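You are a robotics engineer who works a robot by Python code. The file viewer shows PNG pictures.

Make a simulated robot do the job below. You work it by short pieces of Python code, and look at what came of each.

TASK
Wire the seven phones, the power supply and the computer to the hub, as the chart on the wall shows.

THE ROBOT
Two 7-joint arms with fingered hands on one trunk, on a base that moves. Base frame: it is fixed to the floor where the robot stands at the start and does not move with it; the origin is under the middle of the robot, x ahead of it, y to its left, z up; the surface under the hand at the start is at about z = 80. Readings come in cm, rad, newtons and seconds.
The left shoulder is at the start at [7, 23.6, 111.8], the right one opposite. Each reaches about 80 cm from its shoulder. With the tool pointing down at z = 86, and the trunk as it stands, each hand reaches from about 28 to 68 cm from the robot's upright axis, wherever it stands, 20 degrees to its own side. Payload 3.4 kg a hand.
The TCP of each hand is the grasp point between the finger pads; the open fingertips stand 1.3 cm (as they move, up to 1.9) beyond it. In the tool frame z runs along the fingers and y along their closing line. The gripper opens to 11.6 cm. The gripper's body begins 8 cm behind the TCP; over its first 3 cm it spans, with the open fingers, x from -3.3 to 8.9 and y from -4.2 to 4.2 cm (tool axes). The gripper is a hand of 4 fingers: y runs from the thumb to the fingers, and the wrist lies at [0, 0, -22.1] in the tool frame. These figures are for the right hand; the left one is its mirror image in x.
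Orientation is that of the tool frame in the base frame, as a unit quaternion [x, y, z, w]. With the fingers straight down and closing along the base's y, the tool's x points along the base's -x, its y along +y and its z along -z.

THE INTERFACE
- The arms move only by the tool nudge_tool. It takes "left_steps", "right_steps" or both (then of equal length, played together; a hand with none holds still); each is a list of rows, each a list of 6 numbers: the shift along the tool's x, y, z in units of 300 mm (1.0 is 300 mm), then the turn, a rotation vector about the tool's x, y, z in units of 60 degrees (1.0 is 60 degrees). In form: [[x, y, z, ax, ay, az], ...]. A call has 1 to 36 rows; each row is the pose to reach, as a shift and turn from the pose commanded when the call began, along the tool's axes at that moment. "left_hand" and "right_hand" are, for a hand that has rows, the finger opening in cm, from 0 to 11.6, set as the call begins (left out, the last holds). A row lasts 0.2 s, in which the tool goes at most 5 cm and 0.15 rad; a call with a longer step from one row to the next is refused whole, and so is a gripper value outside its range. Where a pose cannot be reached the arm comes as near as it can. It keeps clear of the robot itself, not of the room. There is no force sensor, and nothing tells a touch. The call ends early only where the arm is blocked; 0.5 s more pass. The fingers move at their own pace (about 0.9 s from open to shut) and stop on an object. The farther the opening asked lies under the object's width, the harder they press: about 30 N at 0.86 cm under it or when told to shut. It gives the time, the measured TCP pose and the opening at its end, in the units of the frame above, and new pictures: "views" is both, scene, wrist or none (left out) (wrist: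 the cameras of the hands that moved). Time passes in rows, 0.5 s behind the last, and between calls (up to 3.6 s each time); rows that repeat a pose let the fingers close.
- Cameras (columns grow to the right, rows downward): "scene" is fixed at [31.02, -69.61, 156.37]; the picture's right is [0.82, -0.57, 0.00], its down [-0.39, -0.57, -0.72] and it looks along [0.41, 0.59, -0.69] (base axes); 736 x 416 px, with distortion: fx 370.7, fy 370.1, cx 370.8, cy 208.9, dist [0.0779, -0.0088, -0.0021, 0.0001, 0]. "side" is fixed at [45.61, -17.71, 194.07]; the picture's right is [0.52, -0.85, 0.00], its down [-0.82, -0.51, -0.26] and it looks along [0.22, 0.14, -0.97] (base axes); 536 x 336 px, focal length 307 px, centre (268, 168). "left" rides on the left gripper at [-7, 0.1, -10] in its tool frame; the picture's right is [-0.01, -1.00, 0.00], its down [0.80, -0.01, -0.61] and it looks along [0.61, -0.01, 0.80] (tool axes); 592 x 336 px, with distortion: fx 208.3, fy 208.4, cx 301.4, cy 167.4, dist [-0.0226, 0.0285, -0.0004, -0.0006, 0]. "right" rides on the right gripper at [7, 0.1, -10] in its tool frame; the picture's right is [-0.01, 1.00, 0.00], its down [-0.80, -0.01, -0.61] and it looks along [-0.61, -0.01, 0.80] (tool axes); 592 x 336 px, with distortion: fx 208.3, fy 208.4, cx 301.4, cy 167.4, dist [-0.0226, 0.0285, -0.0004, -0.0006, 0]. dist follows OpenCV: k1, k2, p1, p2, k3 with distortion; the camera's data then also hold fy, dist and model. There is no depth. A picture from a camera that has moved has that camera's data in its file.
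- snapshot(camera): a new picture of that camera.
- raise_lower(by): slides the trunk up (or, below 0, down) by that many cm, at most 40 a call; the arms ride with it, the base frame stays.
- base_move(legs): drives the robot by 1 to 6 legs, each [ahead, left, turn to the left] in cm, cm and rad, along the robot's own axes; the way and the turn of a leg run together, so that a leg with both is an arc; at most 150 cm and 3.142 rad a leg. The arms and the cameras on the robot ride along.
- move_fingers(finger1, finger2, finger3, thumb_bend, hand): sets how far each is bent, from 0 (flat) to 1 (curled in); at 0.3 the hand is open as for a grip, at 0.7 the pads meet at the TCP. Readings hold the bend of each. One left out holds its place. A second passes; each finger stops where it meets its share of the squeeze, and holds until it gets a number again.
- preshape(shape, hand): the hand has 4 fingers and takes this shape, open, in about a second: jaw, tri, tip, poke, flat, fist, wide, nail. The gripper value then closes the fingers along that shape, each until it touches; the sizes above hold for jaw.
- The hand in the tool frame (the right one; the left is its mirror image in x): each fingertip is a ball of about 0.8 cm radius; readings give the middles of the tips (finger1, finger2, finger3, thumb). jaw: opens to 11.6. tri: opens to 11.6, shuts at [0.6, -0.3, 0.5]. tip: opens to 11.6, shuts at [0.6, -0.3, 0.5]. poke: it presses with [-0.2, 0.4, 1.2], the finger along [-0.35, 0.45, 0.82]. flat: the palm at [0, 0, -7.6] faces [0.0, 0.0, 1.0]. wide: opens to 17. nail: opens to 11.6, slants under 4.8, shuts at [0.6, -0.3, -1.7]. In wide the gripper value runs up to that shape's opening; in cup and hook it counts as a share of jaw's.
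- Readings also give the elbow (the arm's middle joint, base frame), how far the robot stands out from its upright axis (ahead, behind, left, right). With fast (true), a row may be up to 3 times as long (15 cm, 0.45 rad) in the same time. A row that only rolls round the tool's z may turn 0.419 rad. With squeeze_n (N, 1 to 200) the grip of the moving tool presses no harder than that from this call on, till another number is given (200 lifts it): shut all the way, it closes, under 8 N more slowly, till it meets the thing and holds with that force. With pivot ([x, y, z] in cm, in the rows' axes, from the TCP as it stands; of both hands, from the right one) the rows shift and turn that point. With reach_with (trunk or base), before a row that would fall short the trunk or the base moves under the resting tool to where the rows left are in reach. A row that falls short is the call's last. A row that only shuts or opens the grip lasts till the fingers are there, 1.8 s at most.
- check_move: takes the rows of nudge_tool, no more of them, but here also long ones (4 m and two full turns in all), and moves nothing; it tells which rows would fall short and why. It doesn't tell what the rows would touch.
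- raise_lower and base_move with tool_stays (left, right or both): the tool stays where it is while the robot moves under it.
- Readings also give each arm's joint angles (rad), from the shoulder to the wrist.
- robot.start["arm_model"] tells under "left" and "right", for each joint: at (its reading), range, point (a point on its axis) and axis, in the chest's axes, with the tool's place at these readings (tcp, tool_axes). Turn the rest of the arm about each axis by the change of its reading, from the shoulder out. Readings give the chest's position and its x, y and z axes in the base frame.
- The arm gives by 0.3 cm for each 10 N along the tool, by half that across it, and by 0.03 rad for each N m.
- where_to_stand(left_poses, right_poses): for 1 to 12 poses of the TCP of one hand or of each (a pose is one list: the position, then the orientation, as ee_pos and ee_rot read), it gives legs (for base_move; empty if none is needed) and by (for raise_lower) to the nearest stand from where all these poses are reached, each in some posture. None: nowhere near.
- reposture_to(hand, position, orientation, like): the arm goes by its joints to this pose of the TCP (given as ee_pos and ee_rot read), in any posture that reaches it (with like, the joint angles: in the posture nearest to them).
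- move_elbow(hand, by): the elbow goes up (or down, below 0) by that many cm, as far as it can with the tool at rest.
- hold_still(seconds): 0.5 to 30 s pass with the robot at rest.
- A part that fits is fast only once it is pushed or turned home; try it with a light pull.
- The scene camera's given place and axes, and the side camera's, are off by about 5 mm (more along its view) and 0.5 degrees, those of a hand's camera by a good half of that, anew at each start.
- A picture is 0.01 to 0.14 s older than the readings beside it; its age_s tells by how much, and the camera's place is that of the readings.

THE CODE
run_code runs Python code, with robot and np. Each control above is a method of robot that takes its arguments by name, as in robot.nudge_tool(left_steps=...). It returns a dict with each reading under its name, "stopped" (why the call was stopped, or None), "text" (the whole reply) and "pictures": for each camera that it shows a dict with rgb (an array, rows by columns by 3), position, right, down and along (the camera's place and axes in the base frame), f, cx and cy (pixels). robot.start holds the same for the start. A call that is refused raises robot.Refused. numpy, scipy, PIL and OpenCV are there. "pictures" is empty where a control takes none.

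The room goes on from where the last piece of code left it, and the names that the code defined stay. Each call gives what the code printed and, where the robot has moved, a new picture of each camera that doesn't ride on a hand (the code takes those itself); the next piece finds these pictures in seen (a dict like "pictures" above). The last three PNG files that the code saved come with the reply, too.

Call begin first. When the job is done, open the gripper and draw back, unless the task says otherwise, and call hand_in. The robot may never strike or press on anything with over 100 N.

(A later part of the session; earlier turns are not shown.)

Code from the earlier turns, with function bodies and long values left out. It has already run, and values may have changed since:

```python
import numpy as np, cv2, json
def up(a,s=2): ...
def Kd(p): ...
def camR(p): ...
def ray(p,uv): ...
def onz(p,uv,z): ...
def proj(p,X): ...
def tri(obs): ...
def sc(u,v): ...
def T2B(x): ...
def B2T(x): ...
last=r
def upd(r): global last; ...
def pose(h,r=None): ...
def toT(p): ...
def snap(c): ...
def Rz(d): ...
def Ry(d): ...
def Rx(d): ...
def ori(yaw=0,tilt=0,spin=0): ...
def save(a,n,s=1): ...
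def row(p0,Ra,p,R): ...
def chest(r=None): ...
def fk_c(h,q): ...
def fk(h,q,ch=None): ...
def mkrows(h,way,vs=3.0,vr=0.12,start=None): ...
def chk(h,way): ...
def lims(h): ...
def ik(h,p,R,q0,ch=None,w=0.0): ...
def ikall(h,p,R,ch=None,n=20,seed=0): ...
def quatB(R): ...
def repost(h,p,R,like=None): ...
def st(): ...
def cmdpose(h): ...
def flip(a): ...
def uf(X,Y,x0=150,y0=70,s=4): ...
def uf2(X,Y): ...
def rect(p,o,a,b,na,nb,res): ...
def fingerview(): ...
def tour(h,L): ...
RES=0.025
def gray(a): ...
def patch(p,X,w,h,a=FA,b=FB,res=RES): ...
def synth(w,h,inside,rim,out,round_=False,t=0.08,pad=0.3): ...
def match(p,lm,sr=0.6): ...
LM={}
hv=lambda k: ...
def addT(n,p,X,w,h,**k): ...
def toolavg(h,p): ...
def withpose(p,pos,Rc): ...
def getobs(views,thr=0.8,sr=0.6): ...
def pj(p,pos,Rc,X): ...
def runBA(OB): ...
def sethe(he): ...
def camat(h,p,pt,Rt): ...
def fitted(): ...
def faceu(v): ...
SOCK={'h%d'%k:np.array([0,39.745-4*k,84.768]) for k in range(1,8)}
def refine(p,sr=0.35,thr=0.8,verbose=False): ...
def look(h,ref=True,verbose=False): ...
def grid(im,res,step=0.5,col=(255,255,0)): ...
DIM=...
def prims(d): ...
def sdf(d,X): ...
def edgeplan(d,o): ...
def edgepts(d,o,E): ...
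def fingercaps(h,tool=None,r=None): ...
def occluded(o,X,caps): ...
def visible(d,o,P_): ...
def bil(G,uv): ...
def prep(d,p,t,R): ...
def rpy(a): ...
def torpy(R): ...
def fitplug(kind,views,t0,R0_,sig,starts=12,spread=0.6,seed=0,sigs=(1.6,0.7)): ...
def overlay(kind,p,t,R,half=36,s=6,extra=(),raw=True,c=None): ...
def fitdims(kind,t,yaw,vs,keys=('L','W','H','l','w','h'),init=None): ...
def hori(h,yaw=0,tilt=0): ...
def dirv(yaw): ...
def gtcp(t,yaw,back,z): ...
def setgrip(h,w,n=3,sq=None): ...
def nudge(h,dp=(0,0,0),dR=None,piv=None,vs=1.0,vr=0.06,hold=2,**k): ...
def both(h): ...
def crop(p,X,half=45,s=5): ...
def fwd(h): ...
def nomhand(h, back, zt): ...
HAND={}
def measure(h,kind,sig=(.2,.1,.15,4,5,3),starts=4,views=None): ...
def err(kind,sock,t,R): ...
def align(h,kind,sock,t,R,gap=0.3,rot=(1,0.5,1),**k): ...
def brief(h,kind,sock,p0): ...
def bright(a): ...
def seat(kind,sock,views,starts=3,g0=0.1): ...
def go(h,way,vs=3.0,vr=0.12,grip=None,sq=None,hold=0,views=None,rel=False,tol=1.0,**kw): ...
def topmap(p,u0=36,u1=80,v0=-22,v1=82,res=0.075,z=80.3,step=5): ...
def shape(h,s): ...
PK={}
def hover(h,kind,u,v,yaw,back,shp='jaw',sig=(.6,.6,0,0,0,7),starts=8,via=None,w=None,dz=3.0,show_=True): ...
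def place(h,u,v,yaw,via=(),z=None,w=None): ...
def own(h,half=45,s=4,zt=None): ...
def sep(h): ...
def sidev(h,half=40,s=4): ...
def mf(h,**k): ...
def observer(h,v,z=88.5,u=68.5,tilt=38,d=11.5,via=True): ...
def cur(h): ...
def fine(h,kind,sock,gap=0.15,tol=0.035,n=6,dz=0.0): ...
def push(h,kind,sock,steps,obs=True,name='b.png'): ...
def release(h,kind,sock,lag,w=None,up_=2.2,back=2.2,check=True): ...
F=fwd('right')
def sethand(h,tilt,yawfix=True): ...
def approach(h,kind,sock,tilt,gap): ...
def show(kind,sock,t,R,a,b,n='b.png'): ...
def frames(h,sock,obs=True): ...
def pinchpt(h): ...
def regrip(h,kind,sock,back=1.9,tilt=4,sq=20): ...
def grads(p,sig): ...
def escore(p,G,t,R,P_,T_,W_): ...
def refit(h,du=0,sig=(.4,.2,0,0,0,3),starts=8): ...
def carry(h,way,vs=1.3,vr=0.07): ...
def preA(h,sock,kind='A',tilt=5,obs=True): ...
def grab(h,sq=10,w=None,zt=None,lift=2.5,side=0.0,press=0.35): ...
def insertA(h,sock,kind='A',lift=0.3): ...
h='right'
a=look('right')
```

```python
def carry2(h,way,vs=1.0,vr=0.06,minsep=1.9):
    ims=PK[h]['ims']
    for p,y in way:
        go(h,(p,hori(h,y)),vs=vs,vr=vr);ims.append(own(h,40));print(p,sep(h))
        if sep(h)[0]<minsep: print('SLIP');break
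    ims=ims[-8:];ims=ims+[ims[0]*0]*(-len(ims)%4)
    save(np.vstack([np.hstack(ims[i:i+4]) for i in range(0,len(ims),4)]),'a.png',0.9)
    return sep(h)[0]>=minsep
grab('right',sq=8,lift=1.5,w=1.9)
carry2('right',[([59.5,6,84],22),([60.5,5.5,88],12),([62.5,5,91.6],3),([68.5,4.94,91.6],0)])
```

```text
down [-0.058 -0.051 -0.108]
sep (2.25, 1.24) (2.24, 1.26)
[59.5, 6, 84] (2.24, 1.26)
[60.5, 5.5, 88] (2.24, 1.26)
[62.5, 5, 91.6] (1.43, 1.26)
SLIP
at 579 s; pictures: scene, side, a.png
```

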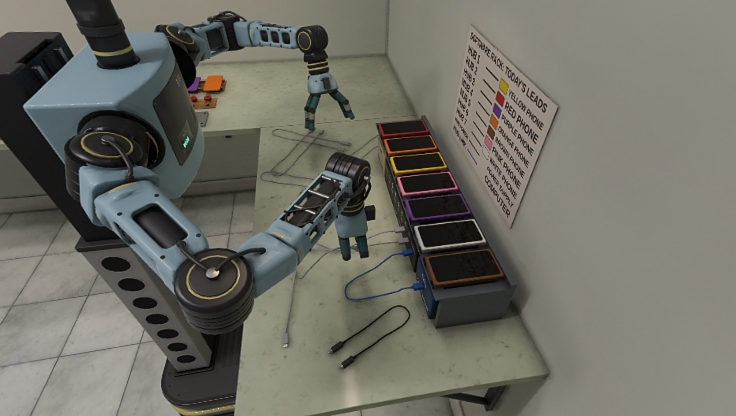

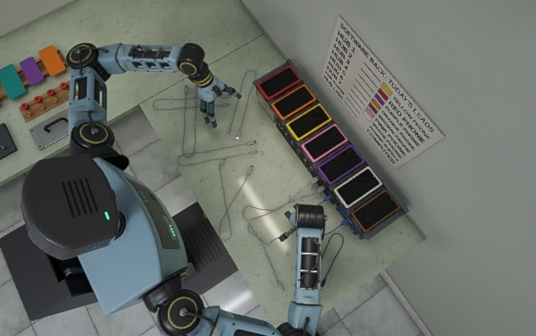

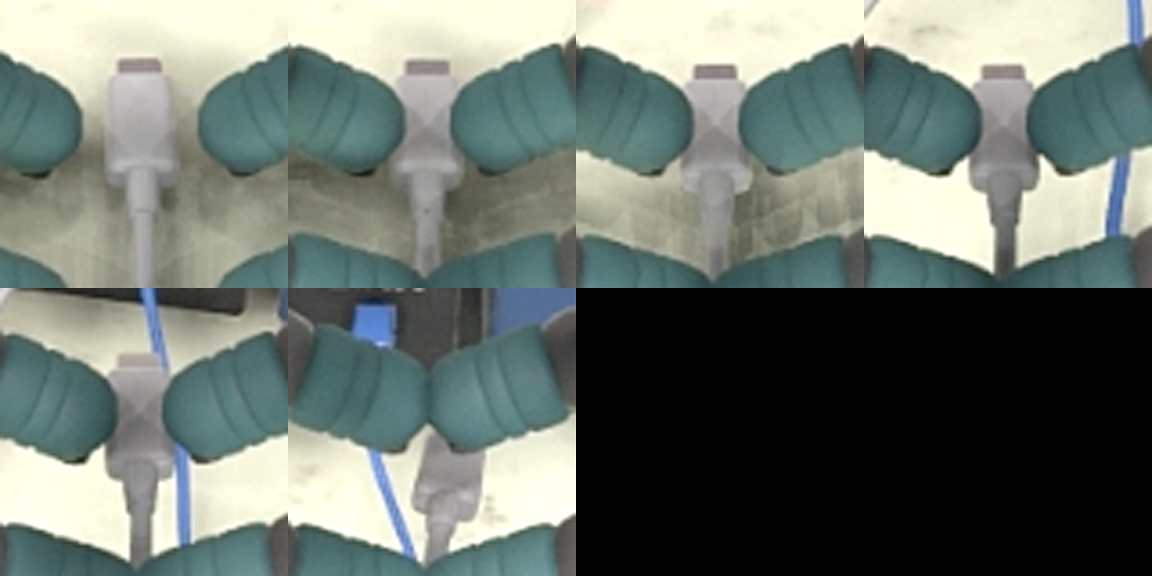

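```python
go(h,([56,6,86],hori(h,60)),vs=1.0,vr=0.08,hold=1)
p,R=pose(h);c=p+[0,0,1.2]
go('left',[(c+dirv(70)*16+[0,0,8],hori('left',-110,35)),(c+dirv(66)*7.5+[0,0,-2.2],hori('left',-114,48))],hold=2)
b=look('left',ref=False);p,R=pose(h)
i1=grid(rect(b,p+R@np.array([-1.9,3.5,-4]),-R[:,1],R[:,2],700,600,0.01),0.01,0.5)
save(np.hstack([bright(i1),cv2.resize(own(h,70),(600,600))]),'a.png')
```

```text
at 586 s; pictures: scene, side, a.png
```

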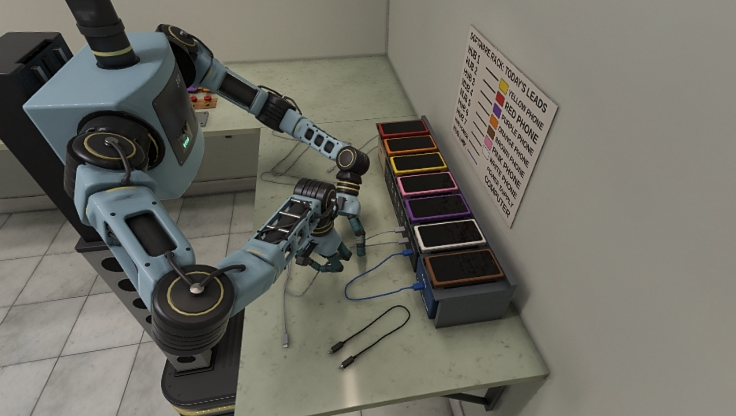

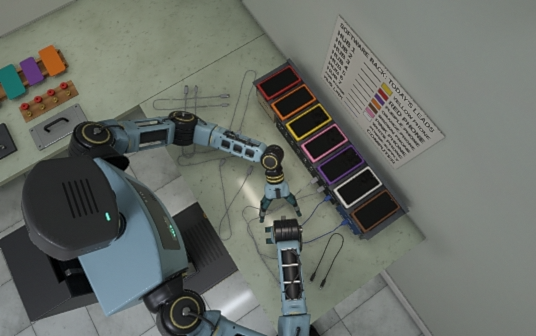

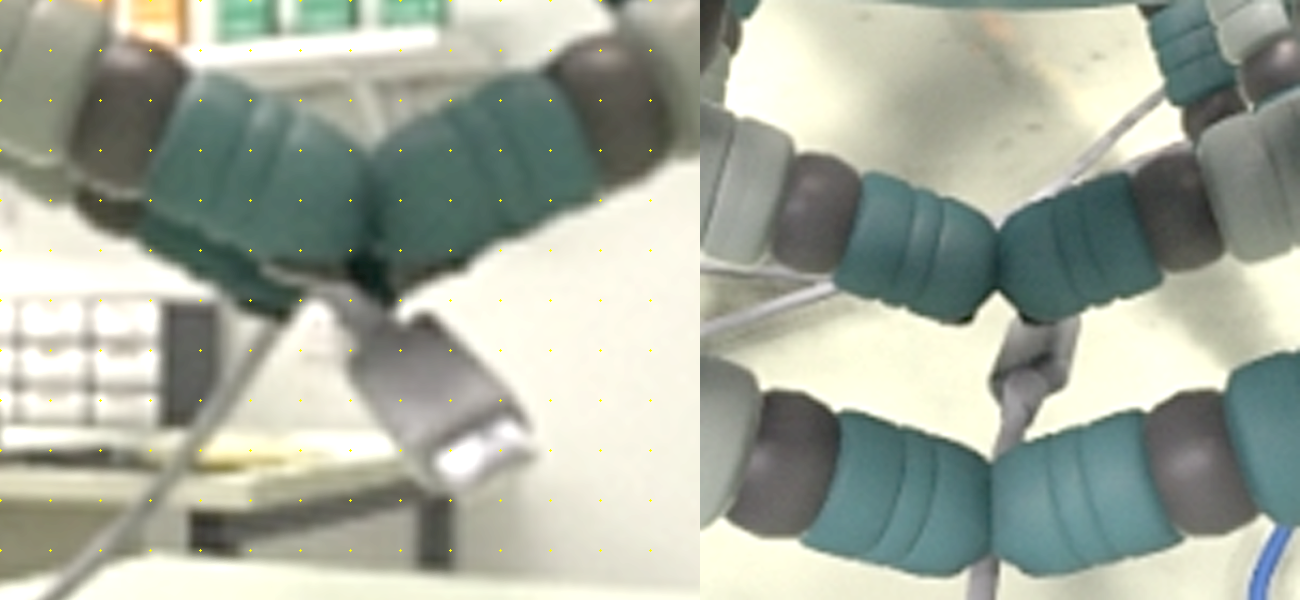

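```python
go('left',[(c+dirv(70)*16+[0,0,8],hori('left',-110,35)),([62,45,98],hori('left',-70,20))])
go(h,[([53,3,83],hori(h,20)),([52.5,1,81],hori(h,0)),([53,1,79.9],hori(h,0))],vs=0.9,vr=0.08,hold=2)
setgrip(h,3,5);nudge(h,[1,0,4],vs=1.2,grip=5)
a=look('right')
save(topmap(a,46,68,-10,14,0.04,step=2),'a.png')
```

```text
at 597 s; pictures: scene, side, a.png
```

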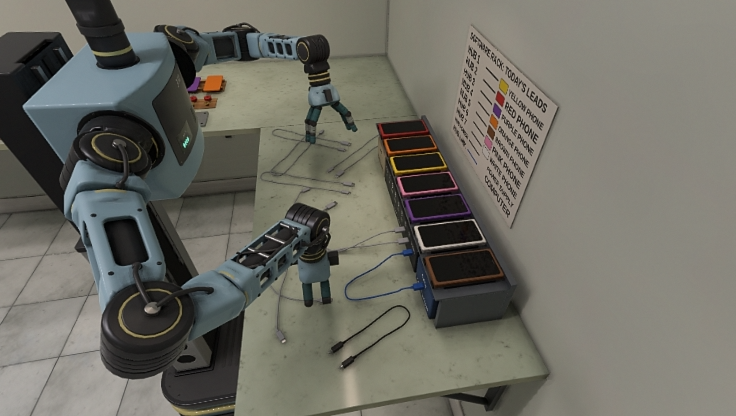

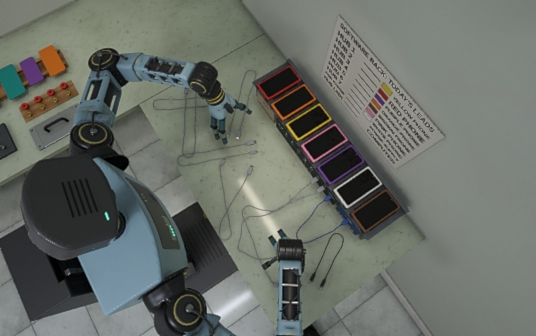

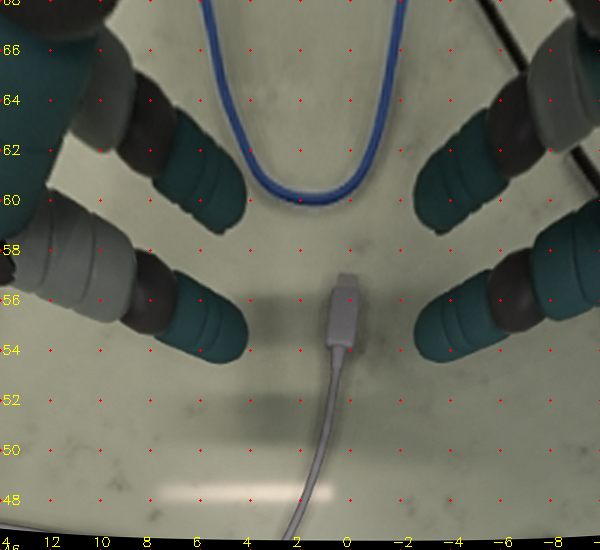

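```python
hover('right','C',56.35,0.15,-7,2.9,shp='nail',w=3.6,starts=5,sig=(.3,.3,0,0,0,4),show_=False)
def own(h,half=45,s=4,zt=None,fx=None):
    q=look(h,ref=False);F=fwd(h);zt=zt if zt is not None else (-0.5 if last[h+'_shape']!='nail' else 1.6)
    if fx is None: fx=1.6 if PK[h]['back']<2.5 else 2.6
    return bright(crop(q,q['tool'][0]+q['tool'][1]@F@[fx,0,zt],half,s))
grab('right',sq=10,lift=3,w=2.2)
p,R=pose(h)
go('left',[(p+[0,24,8],hori('left',-85,30)),(p+[3,11.5,1.5],hori('left',-92,44))],hold=2)
b=look('left',ref=False)
save(np.hstack(PK[h]['ims']+[bright(crop(b,p+[2.5,0,1.2],40,4))]),'a.png',1.2)
```

```text
found [56.341  0.248 80.295] -8.1 score 129 n 2
down [-0.026  0.008 -0.002]
sep (1.3, 1.48) (1.26, 1.36)
at 608 s; pictures: scene, side, a.png
```

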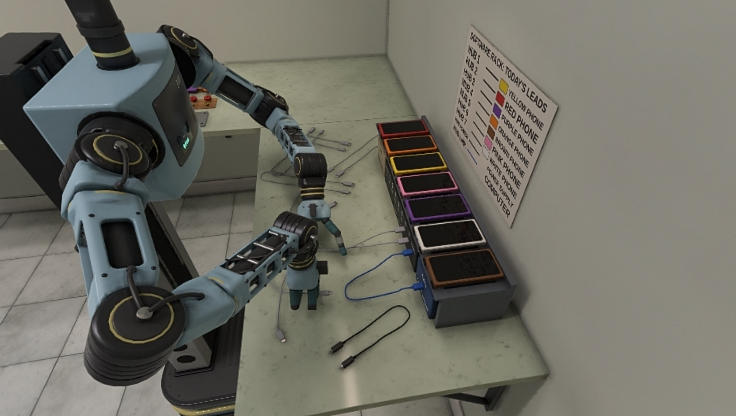

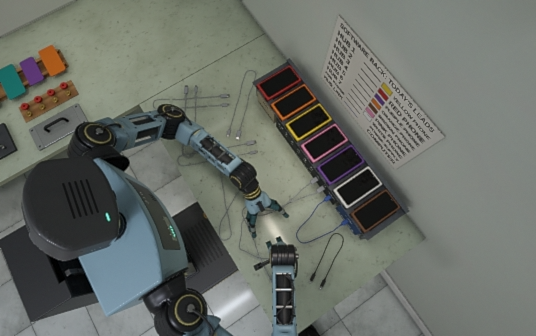

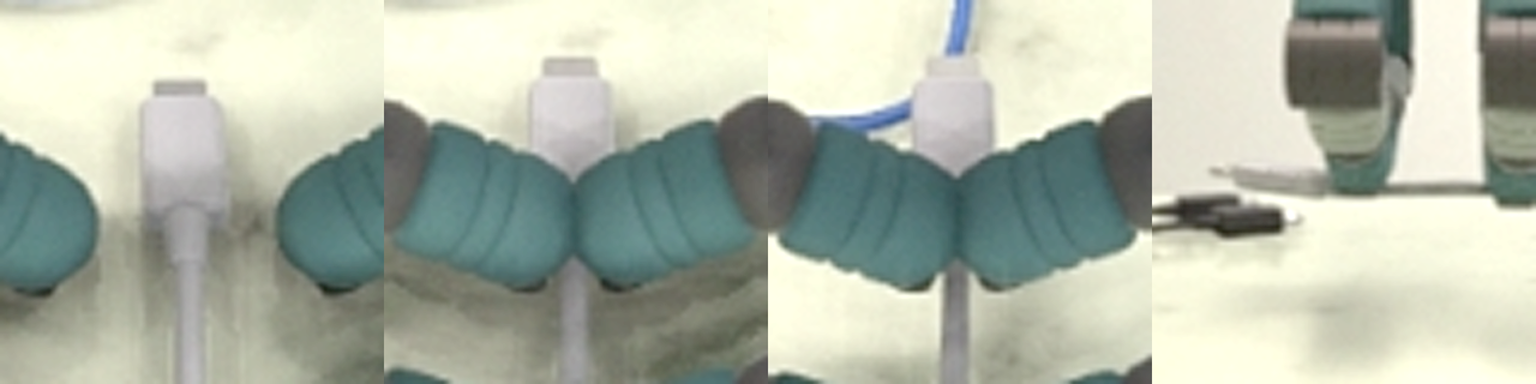

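```python
go('left',[(p+[0,24,8],hori('left',-85,30)),([62,36,100],hori('left',-85,30))])
PK[h]['ims']=PK[h]['ims'][-1:]
carry2('right',[([55,2,86],0),([60,4,91.5],0),([67,4.94,91.5],0)],minsep=0)
observer('right',4.94,z=93.5,u=68.5,tilt=42,d=12.5)
HAND[h]=(F@np.array([4.85,0,1.3]),F@rpy([0,-4,0]))
t,R,a,b=measure(h,'C',sig=(.2,.1,.15,3,4,3),starts=6)
save(np.vstack([overlay('C',a,t,R,half=30,s=7),overlay('C',b,t,R,half=21,s=10)]),'b.png')
```

```text
[55, 2, 86] (1.26, 1.36)
[60, 4, 91.5] (1.26, 1.36)
[67, 4.94, 91.5] (1.26, 1.36)
plug [72.079  4.907 92.899] rpy [ 3.819 -6.793  0.576] inhand [ 4.949 -0.026  1.317] [ 3.82  -6.456  0.69 ] score 278 n 7 3
at 620 s; pictures: scene, side, a.png, b.png
```

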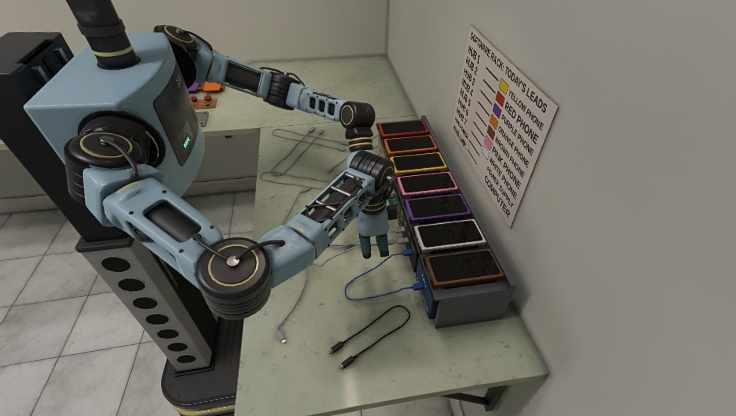

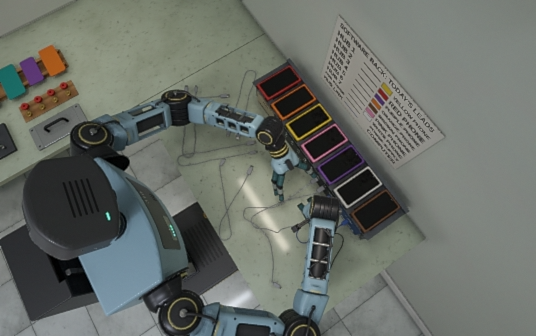

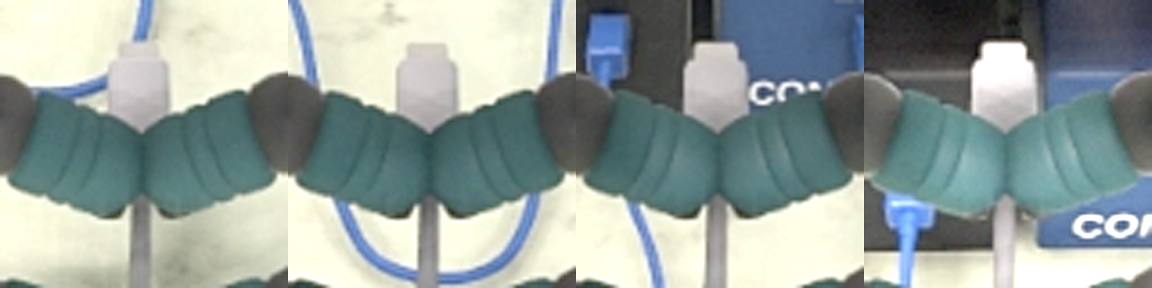

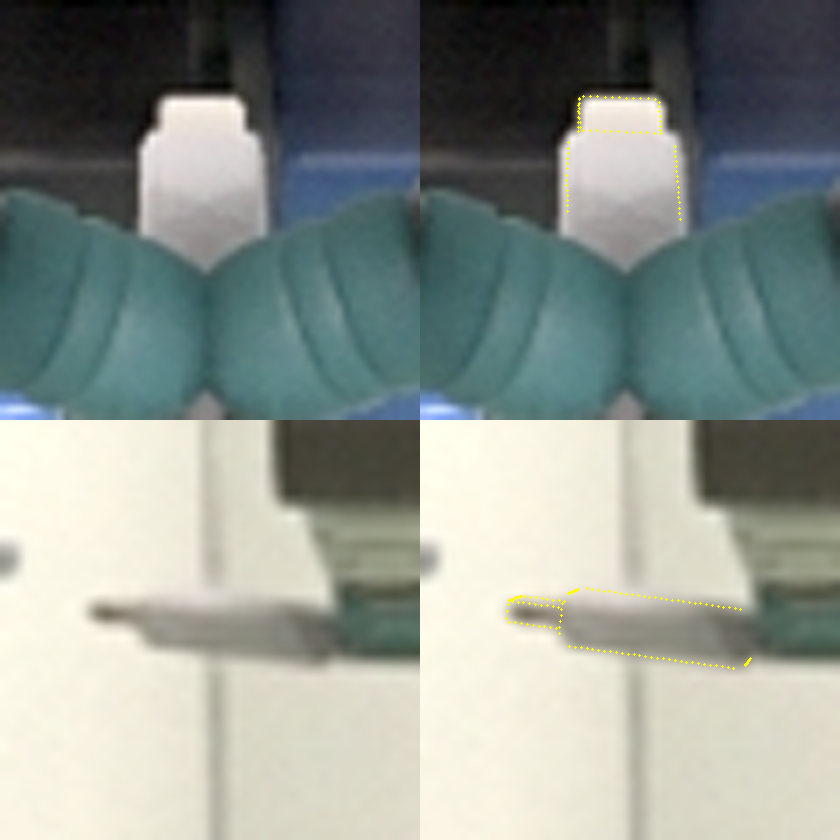

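```python
DIM['C'].update(W=1.14)
def preN(h,kind,sock,gaps=(1.0,0.3),sig=(.08,.06,.05,2,1.5,2)):
    for g in gaps:
        tilt=torpy(fwd(h).T@HAND[h][1])[1]
        approach(h,kind,sock,float(np.clip(tilt,-9,12)),g)
        t,R,a,b=measure(h,kind,sig=sig,starts=3)
    print(err(kind,sock,t,R));show(kind,sock,t,R,a,b)
preN('right','C','white')
```

```text
plug [75.986  4.986 92.707] rpy [ 0.777 -0.648  0.044] inhand [ 4.857 -0.038  1.381] [ 3.264 -7.406  0.226] score 269 n 6 4
plug [76.681  4.97  92.756] rpy [-0.718 -0.548  0.431] inhand [ 4.831 -0.036  1.388] [ 1.618 -7.773  0.112] score 234 n 7 5
[-0.405  0.039  0.077]
at 623 s; pictures: scene, side, b.png
```

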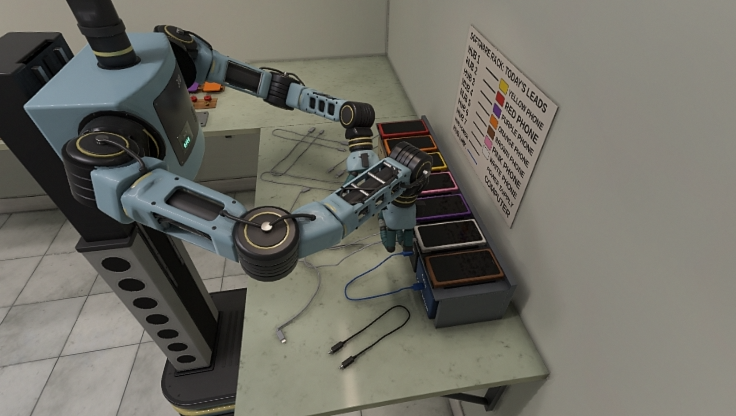

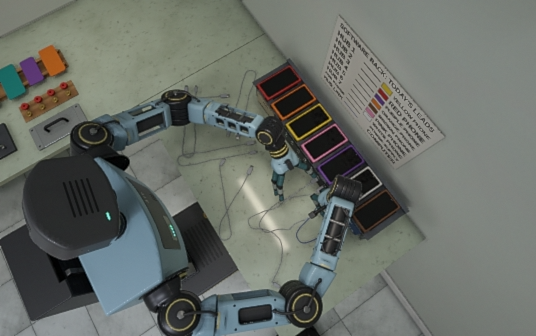

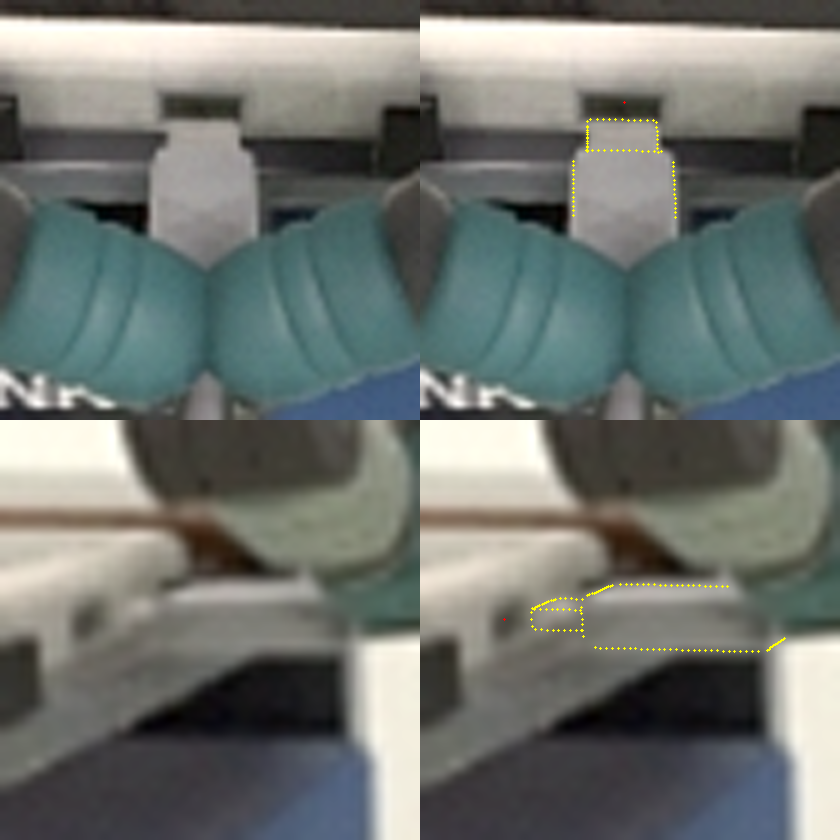

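```python
SOCK['white']=np.array([77.80,4.96,92.68])
fine('right','C','white',gap=0.12,tol=0.03)
lag=push('right','C','white',[0.35,0.3,0.3,0.3])
```

```text
fine [-0.378  0.015  0.075] 7
fine [-0.115  0.001 -0.06 ] 5
fine [-0.115 -0.029 -0.069] 5
fine [-0.078  0.022  0.026] 3
gap(no slip) 0.53 lag 0.05 [0.051 0.133] (1.26, 1.34) 5
gap(no slip) 0.26 lag 0.08 [-0.004 -0.019] (1.26, 1.34) 5
gap(no slip) -0.04 lag 0.09 [0.014 0.09 ] (1.26, 1.34) 6
gap(no slip) -0.09 lag 0.33 [0.005 0.162] (1.26, 1.34) 6
at 631 s; pictures: scene, side, b.png
```

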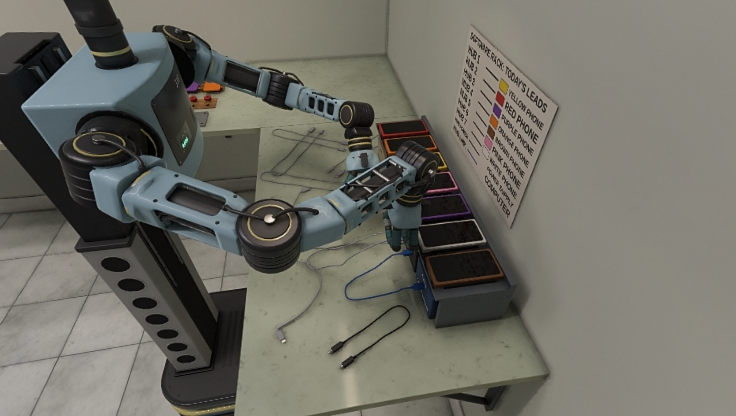

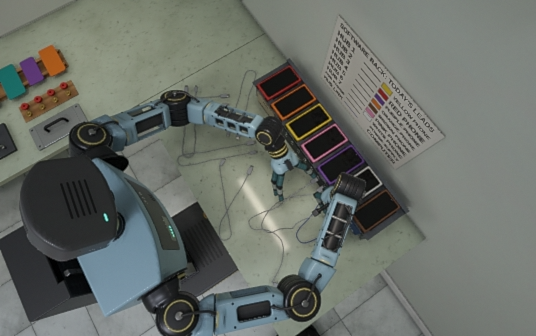

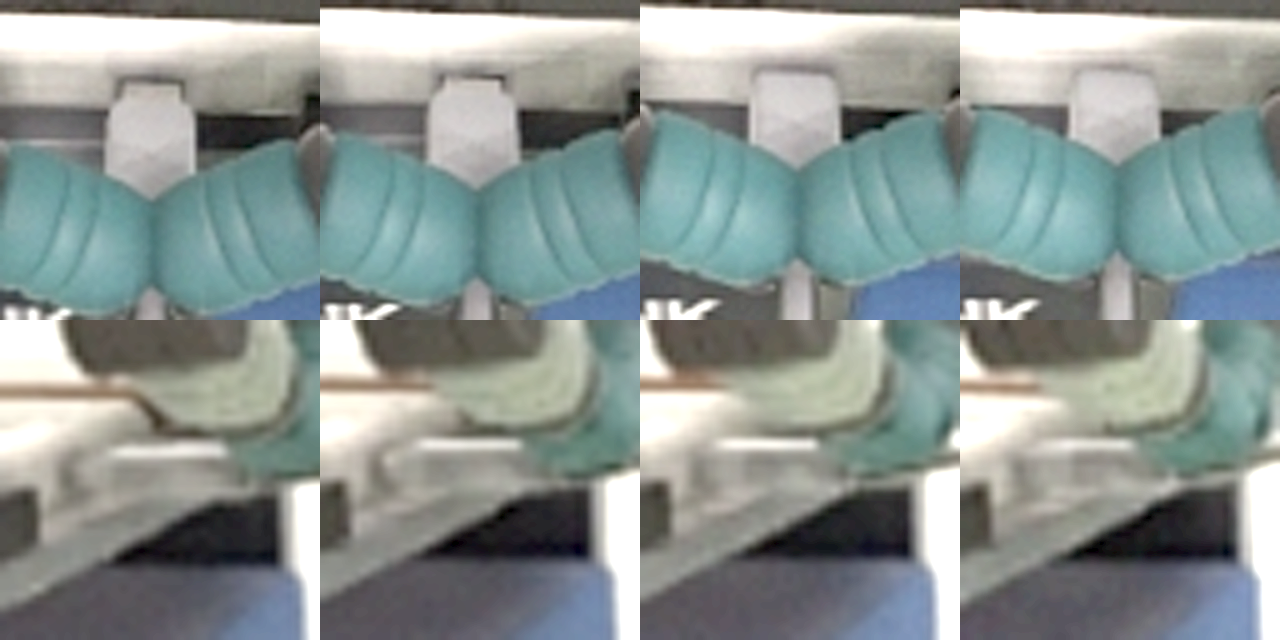

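```python
nudge('right',[0.25,0,0],vs=0.15,tol=2)
release('right','C','white',0.6,w=2.2,back=1.0)
```

```text
white gap 0.14 [-0.015  0.004] [ 0.139 -1.454  0.596] 208
at 637 s; pictures: scene, side, b.png
```

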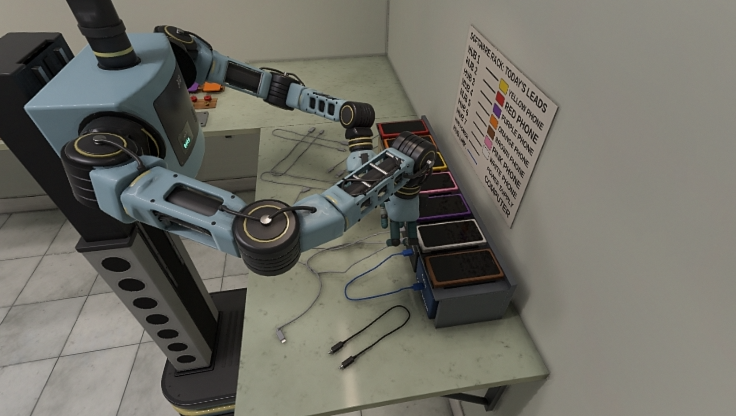

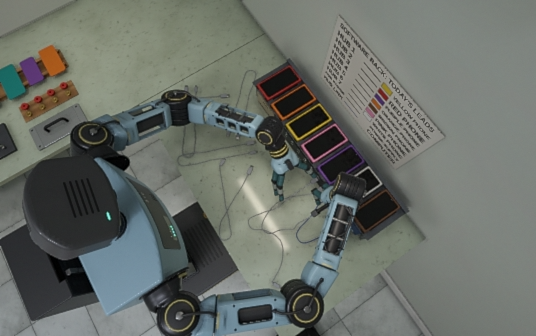

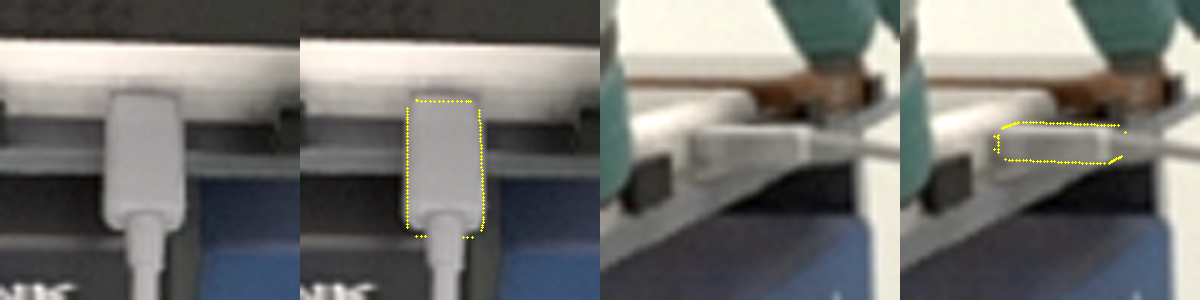

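```python
go('left',[([66,30,99],hori('left',-85,30)),([62,58,100],hori('left',-60,15))])
go('right',([70,6,98],hori('right',0)))
hover('right','A',60.3,33.6,38,3.37,shp='nail',w=4.0,starts=8,via=[([60,22,92],hori('right',25))])
```

```text
found [60.441 33.527 80.38 ] 33.0 score 210 n 8
at 646 s; pictures: scene, side, a.png
```

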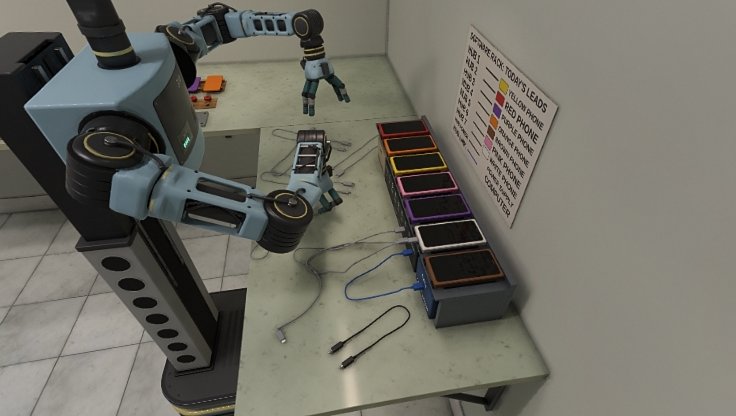

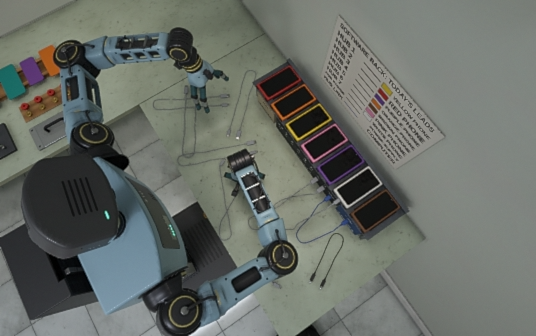

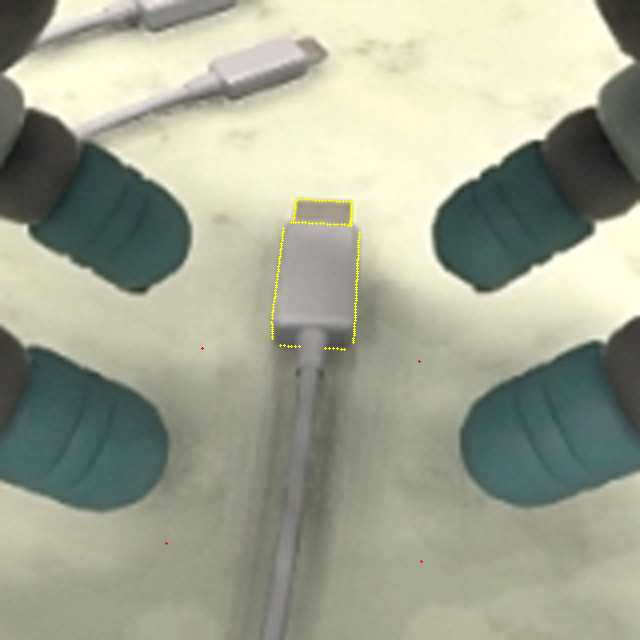

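```python
PK['right']['back']=3.45
grab('right',sq=10,lift=3,w=2.4)
carry2('right',[([61,26,85],10),([66.5,19.75,83.6],0)],minsep=0)
observer('right',19.75,z=87.0,d=12.5)
HAND[h]=(F@np.array([5.4,0,1.35]),F@rpy([0,-3,0]))
t,R,a,b=measure(h,'A',sig=(.2,.1,.15,3,4,3),starts=6)
save(np.vstack([overlay('A',a,t,R,half=35,s=6),overlay('A',b,t,R,half=30,s=7)]),'b.png')
```

```text
down [-0.056 -0.007 -0.062]
sep (1.32, 1.21) (0.91, 1.21)
[61, 26, 85] (0.91, 1.21)
[66.5, 19.75, 83.6] (0.91, 1.21)
plug [71.886 19.891 85.051] rpy [ 2.125 -5.678  2.256] inhand [5.433 0.057 1.557] [ 2.049 -5.68   2.219] score 210 n 5 7
at 660 s; pictures: scene, side, a.png, b.png
```

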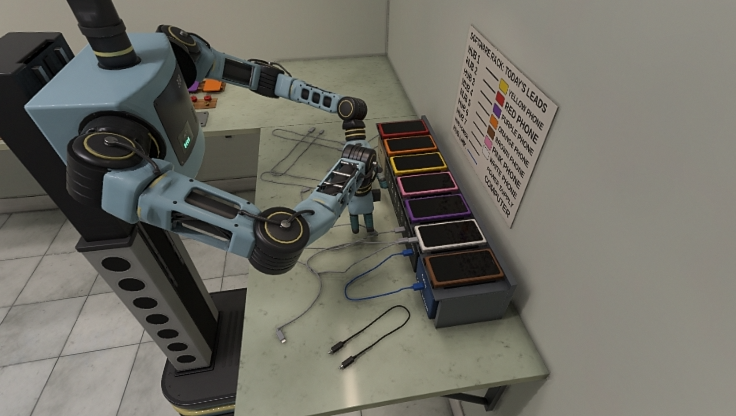

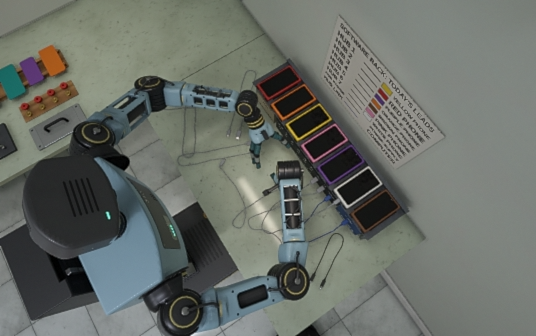

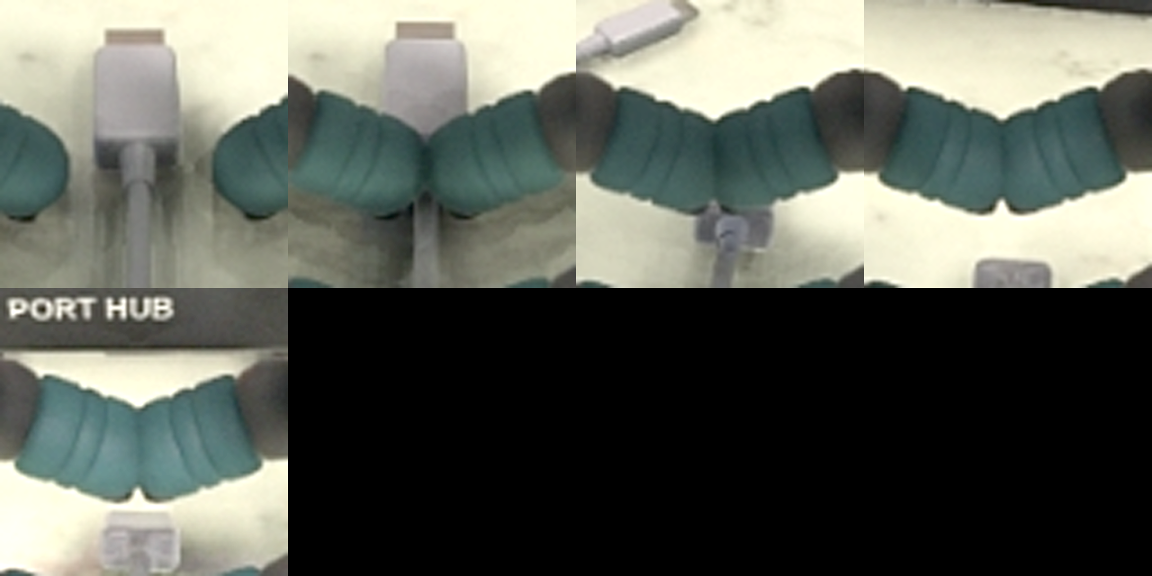

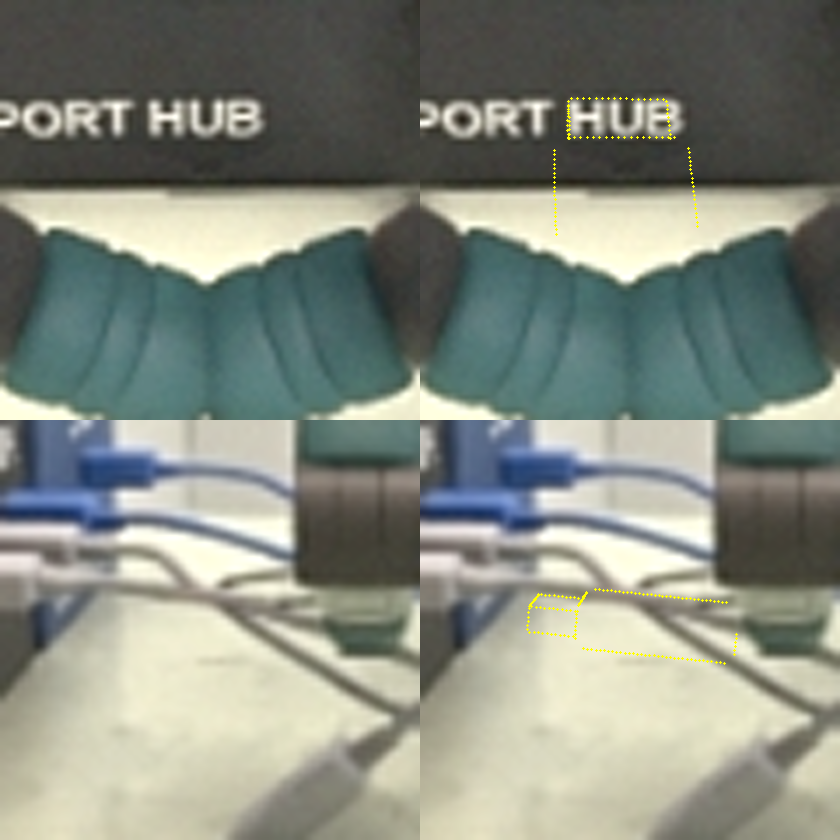

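```python
go('left',([66,46,92],hori('left',-85,30)))
go(h,[([66,22.5,82],hori(h,0)),([64.5,22.5,79.8],hori(h,0))],vs=0.7,hold=2)
setgrip(h,3,5);nudge(h,[0,0,3],vs=1.2,grip=4.5)
a=look('right')
save(topmap(a,58,76,12,34,0.04,step=2),'a.png')
```

```text
at 667 s; pictures: scene, side, a.png
```

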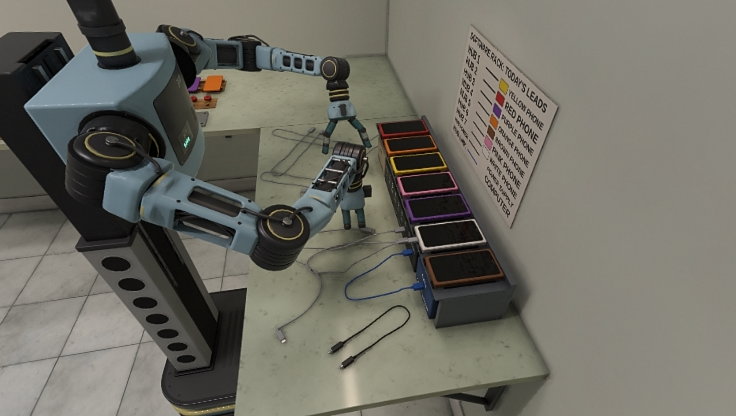

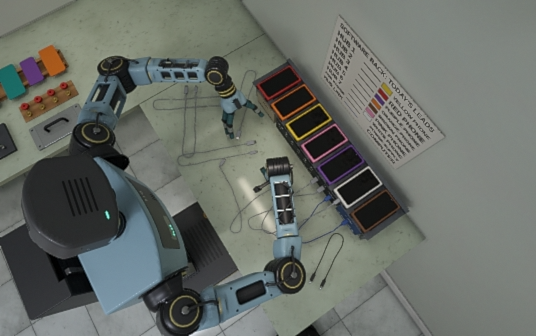

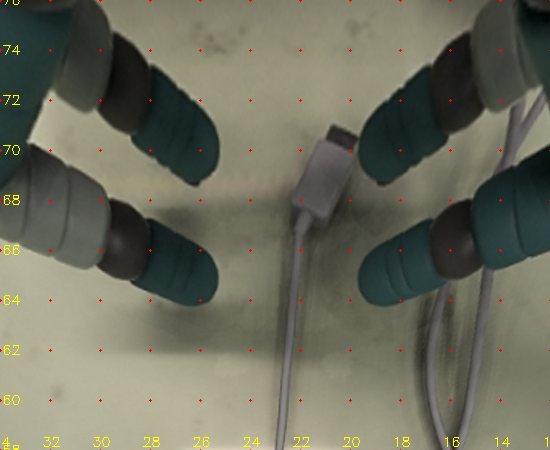

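```python
hover('right','A',69.9,20.6,-25,2.1,shp='nail',w=4.0,starts=6,sig=(.35,.35,0,0,0,6),show_=False)
grab('right',sq=10,lift=3,w=2.6)
ok=carry2('right',[([68.5,19.75,83.7],0)],minsep=2.5)
def preA(h,sock,kind='A',tilt=5,obs=True):
    F=fwd(h);th=F.T@HAND[h][0];HAND[h]=(F@np.array([th[0]+0.02,0.0,1.22]),F@rpy([0,-1,torpy(F.T@HAND[h][1])[2]]))
    if obs: observer(h,SOCK[sock][1],z=87.5,d=12.5)
    approach(h,kind,sock,tilt,1.0)
    t,R,a,b=measure(h,kind,sig=(.1,.06,.04,0.8,1.2,2),starts=2)
    approach(h,kind,sock,tilt,0.3)
    t,R,a,b=measure(h,kind,sig=(.06,.05,.03,0.8,1.0,2),starts=2);print(err(kind,sock,t,R),sep(h))
    show(kind,sock,t,R,a,b)
if ok: preA('right','h5')
```

```text
found [69.799 20.588 80.38 ] -25.2 score 229 n 3
down [-0.035 -0.048 -0.013]
sep (2.73, 1.21) (2.73, 1.21)
[68.5, 19.75, 83.7] (2.73, 1.21)
plug [75.871 19.606 84.733] rpy [ 0.081 -6.94  -1.302] inhand [ 4.048 -0.095  1.257] [-0.226 -1.782 -1.817] score 236 n 5 7
plug [76.424 19.73  84.637] rpy [ 0.149 -5.246 -0.451] inhand [ 3.994 -0.11   1.221] [-0.199 -0.172 -2.237] score 223 n 2 10
[-0.402 -0.022 -0.056] (2.73, 1.21)
at 681 s; pictures: scene, side, a.png, b.png
```

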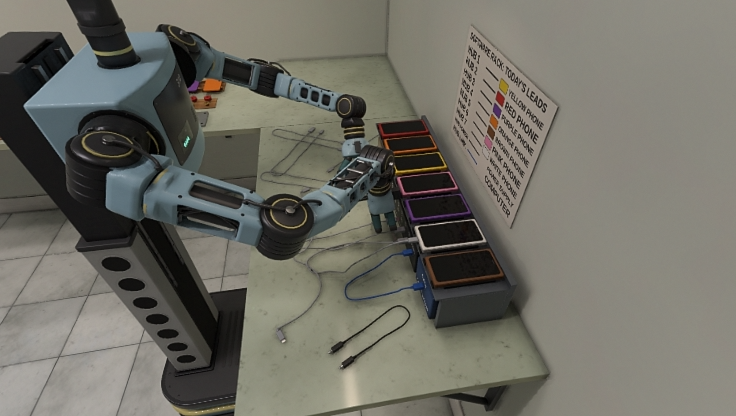

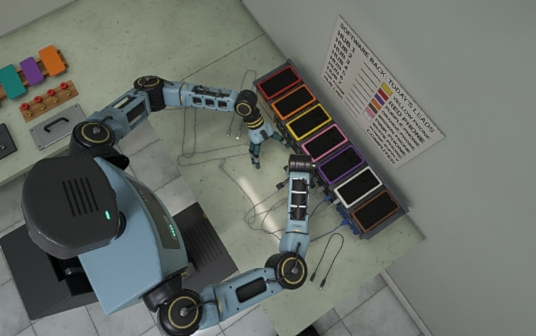

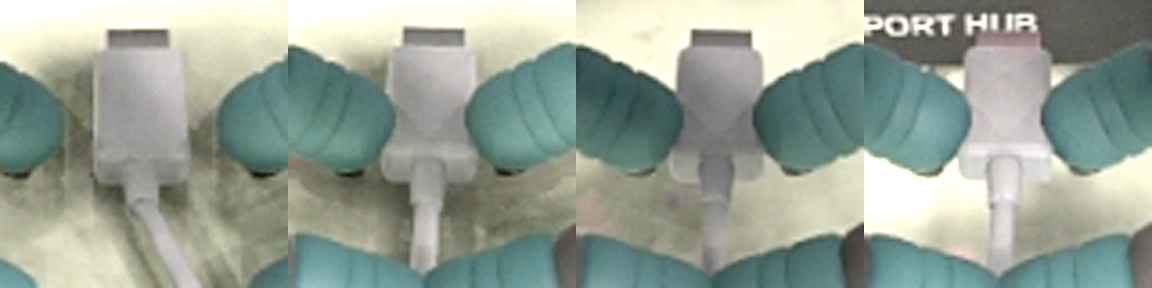

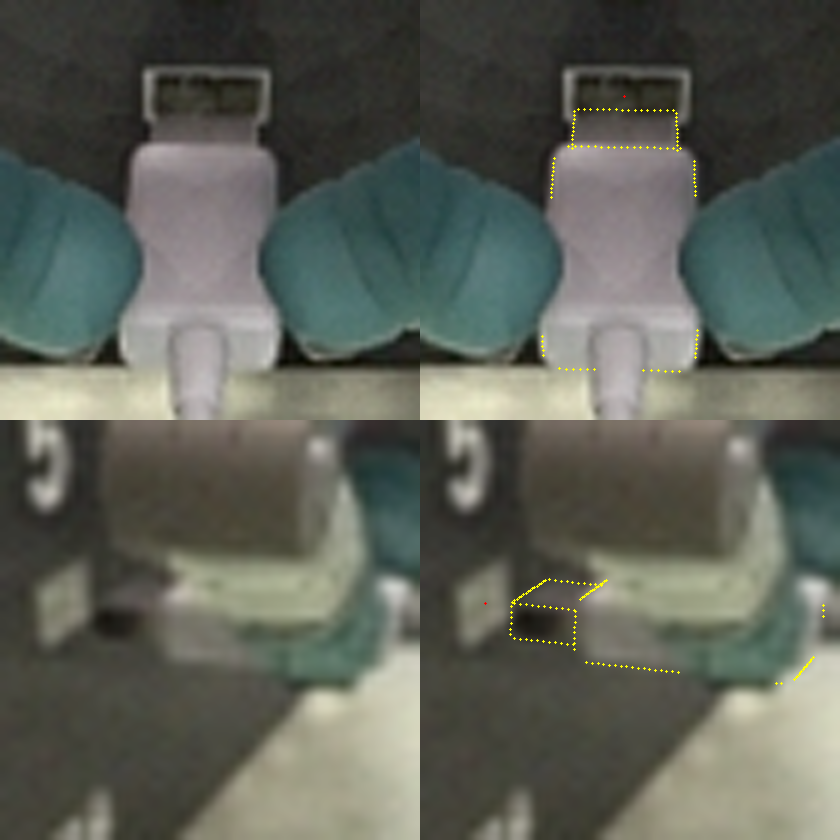

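```python
for k in ['h%d'%i for i in range(1,8)]:
    T=LM[k]['T'];c=T.shape[0]//2;LM['r'+k]=dict(X=SOCK[k]+[0,0,(c-11)*RES],T=T[0:23].copy())
insertA('right','h5')
nudge('right',[0.25,0,0],vs=0.15,tol=2)
release('right','A','h5',0.5,w=2.3)
```

```text
fine [-0.37   0.015 -0.077] 5
fine [-0.072  0.047 -0.026] 5
fine [-0.078 -0.011  0.011] 5
gap(no slip) 1.03 tip [-0.011  0.012] (2.73, 1.21) 5
gap(no slip) 0.67 tip [-0.022  0.099] (2.73, 1.21) 8
gap(no slip) 0.50 tip [-0.005  0.501] (2.73, 1.21) 7
gap(no slip) 0.27 tip [-0.009  0.513] (2.73, 1.21) 7
gap(no slip) 0.10 tip [0.017 0.591] (2.68, 1.21) 5
h5 gap 0.40 [0.008 0.092] [-0.753  1.998 -0.221] 344
at 694 s; pictures: scene, side, a.png, b.png
```

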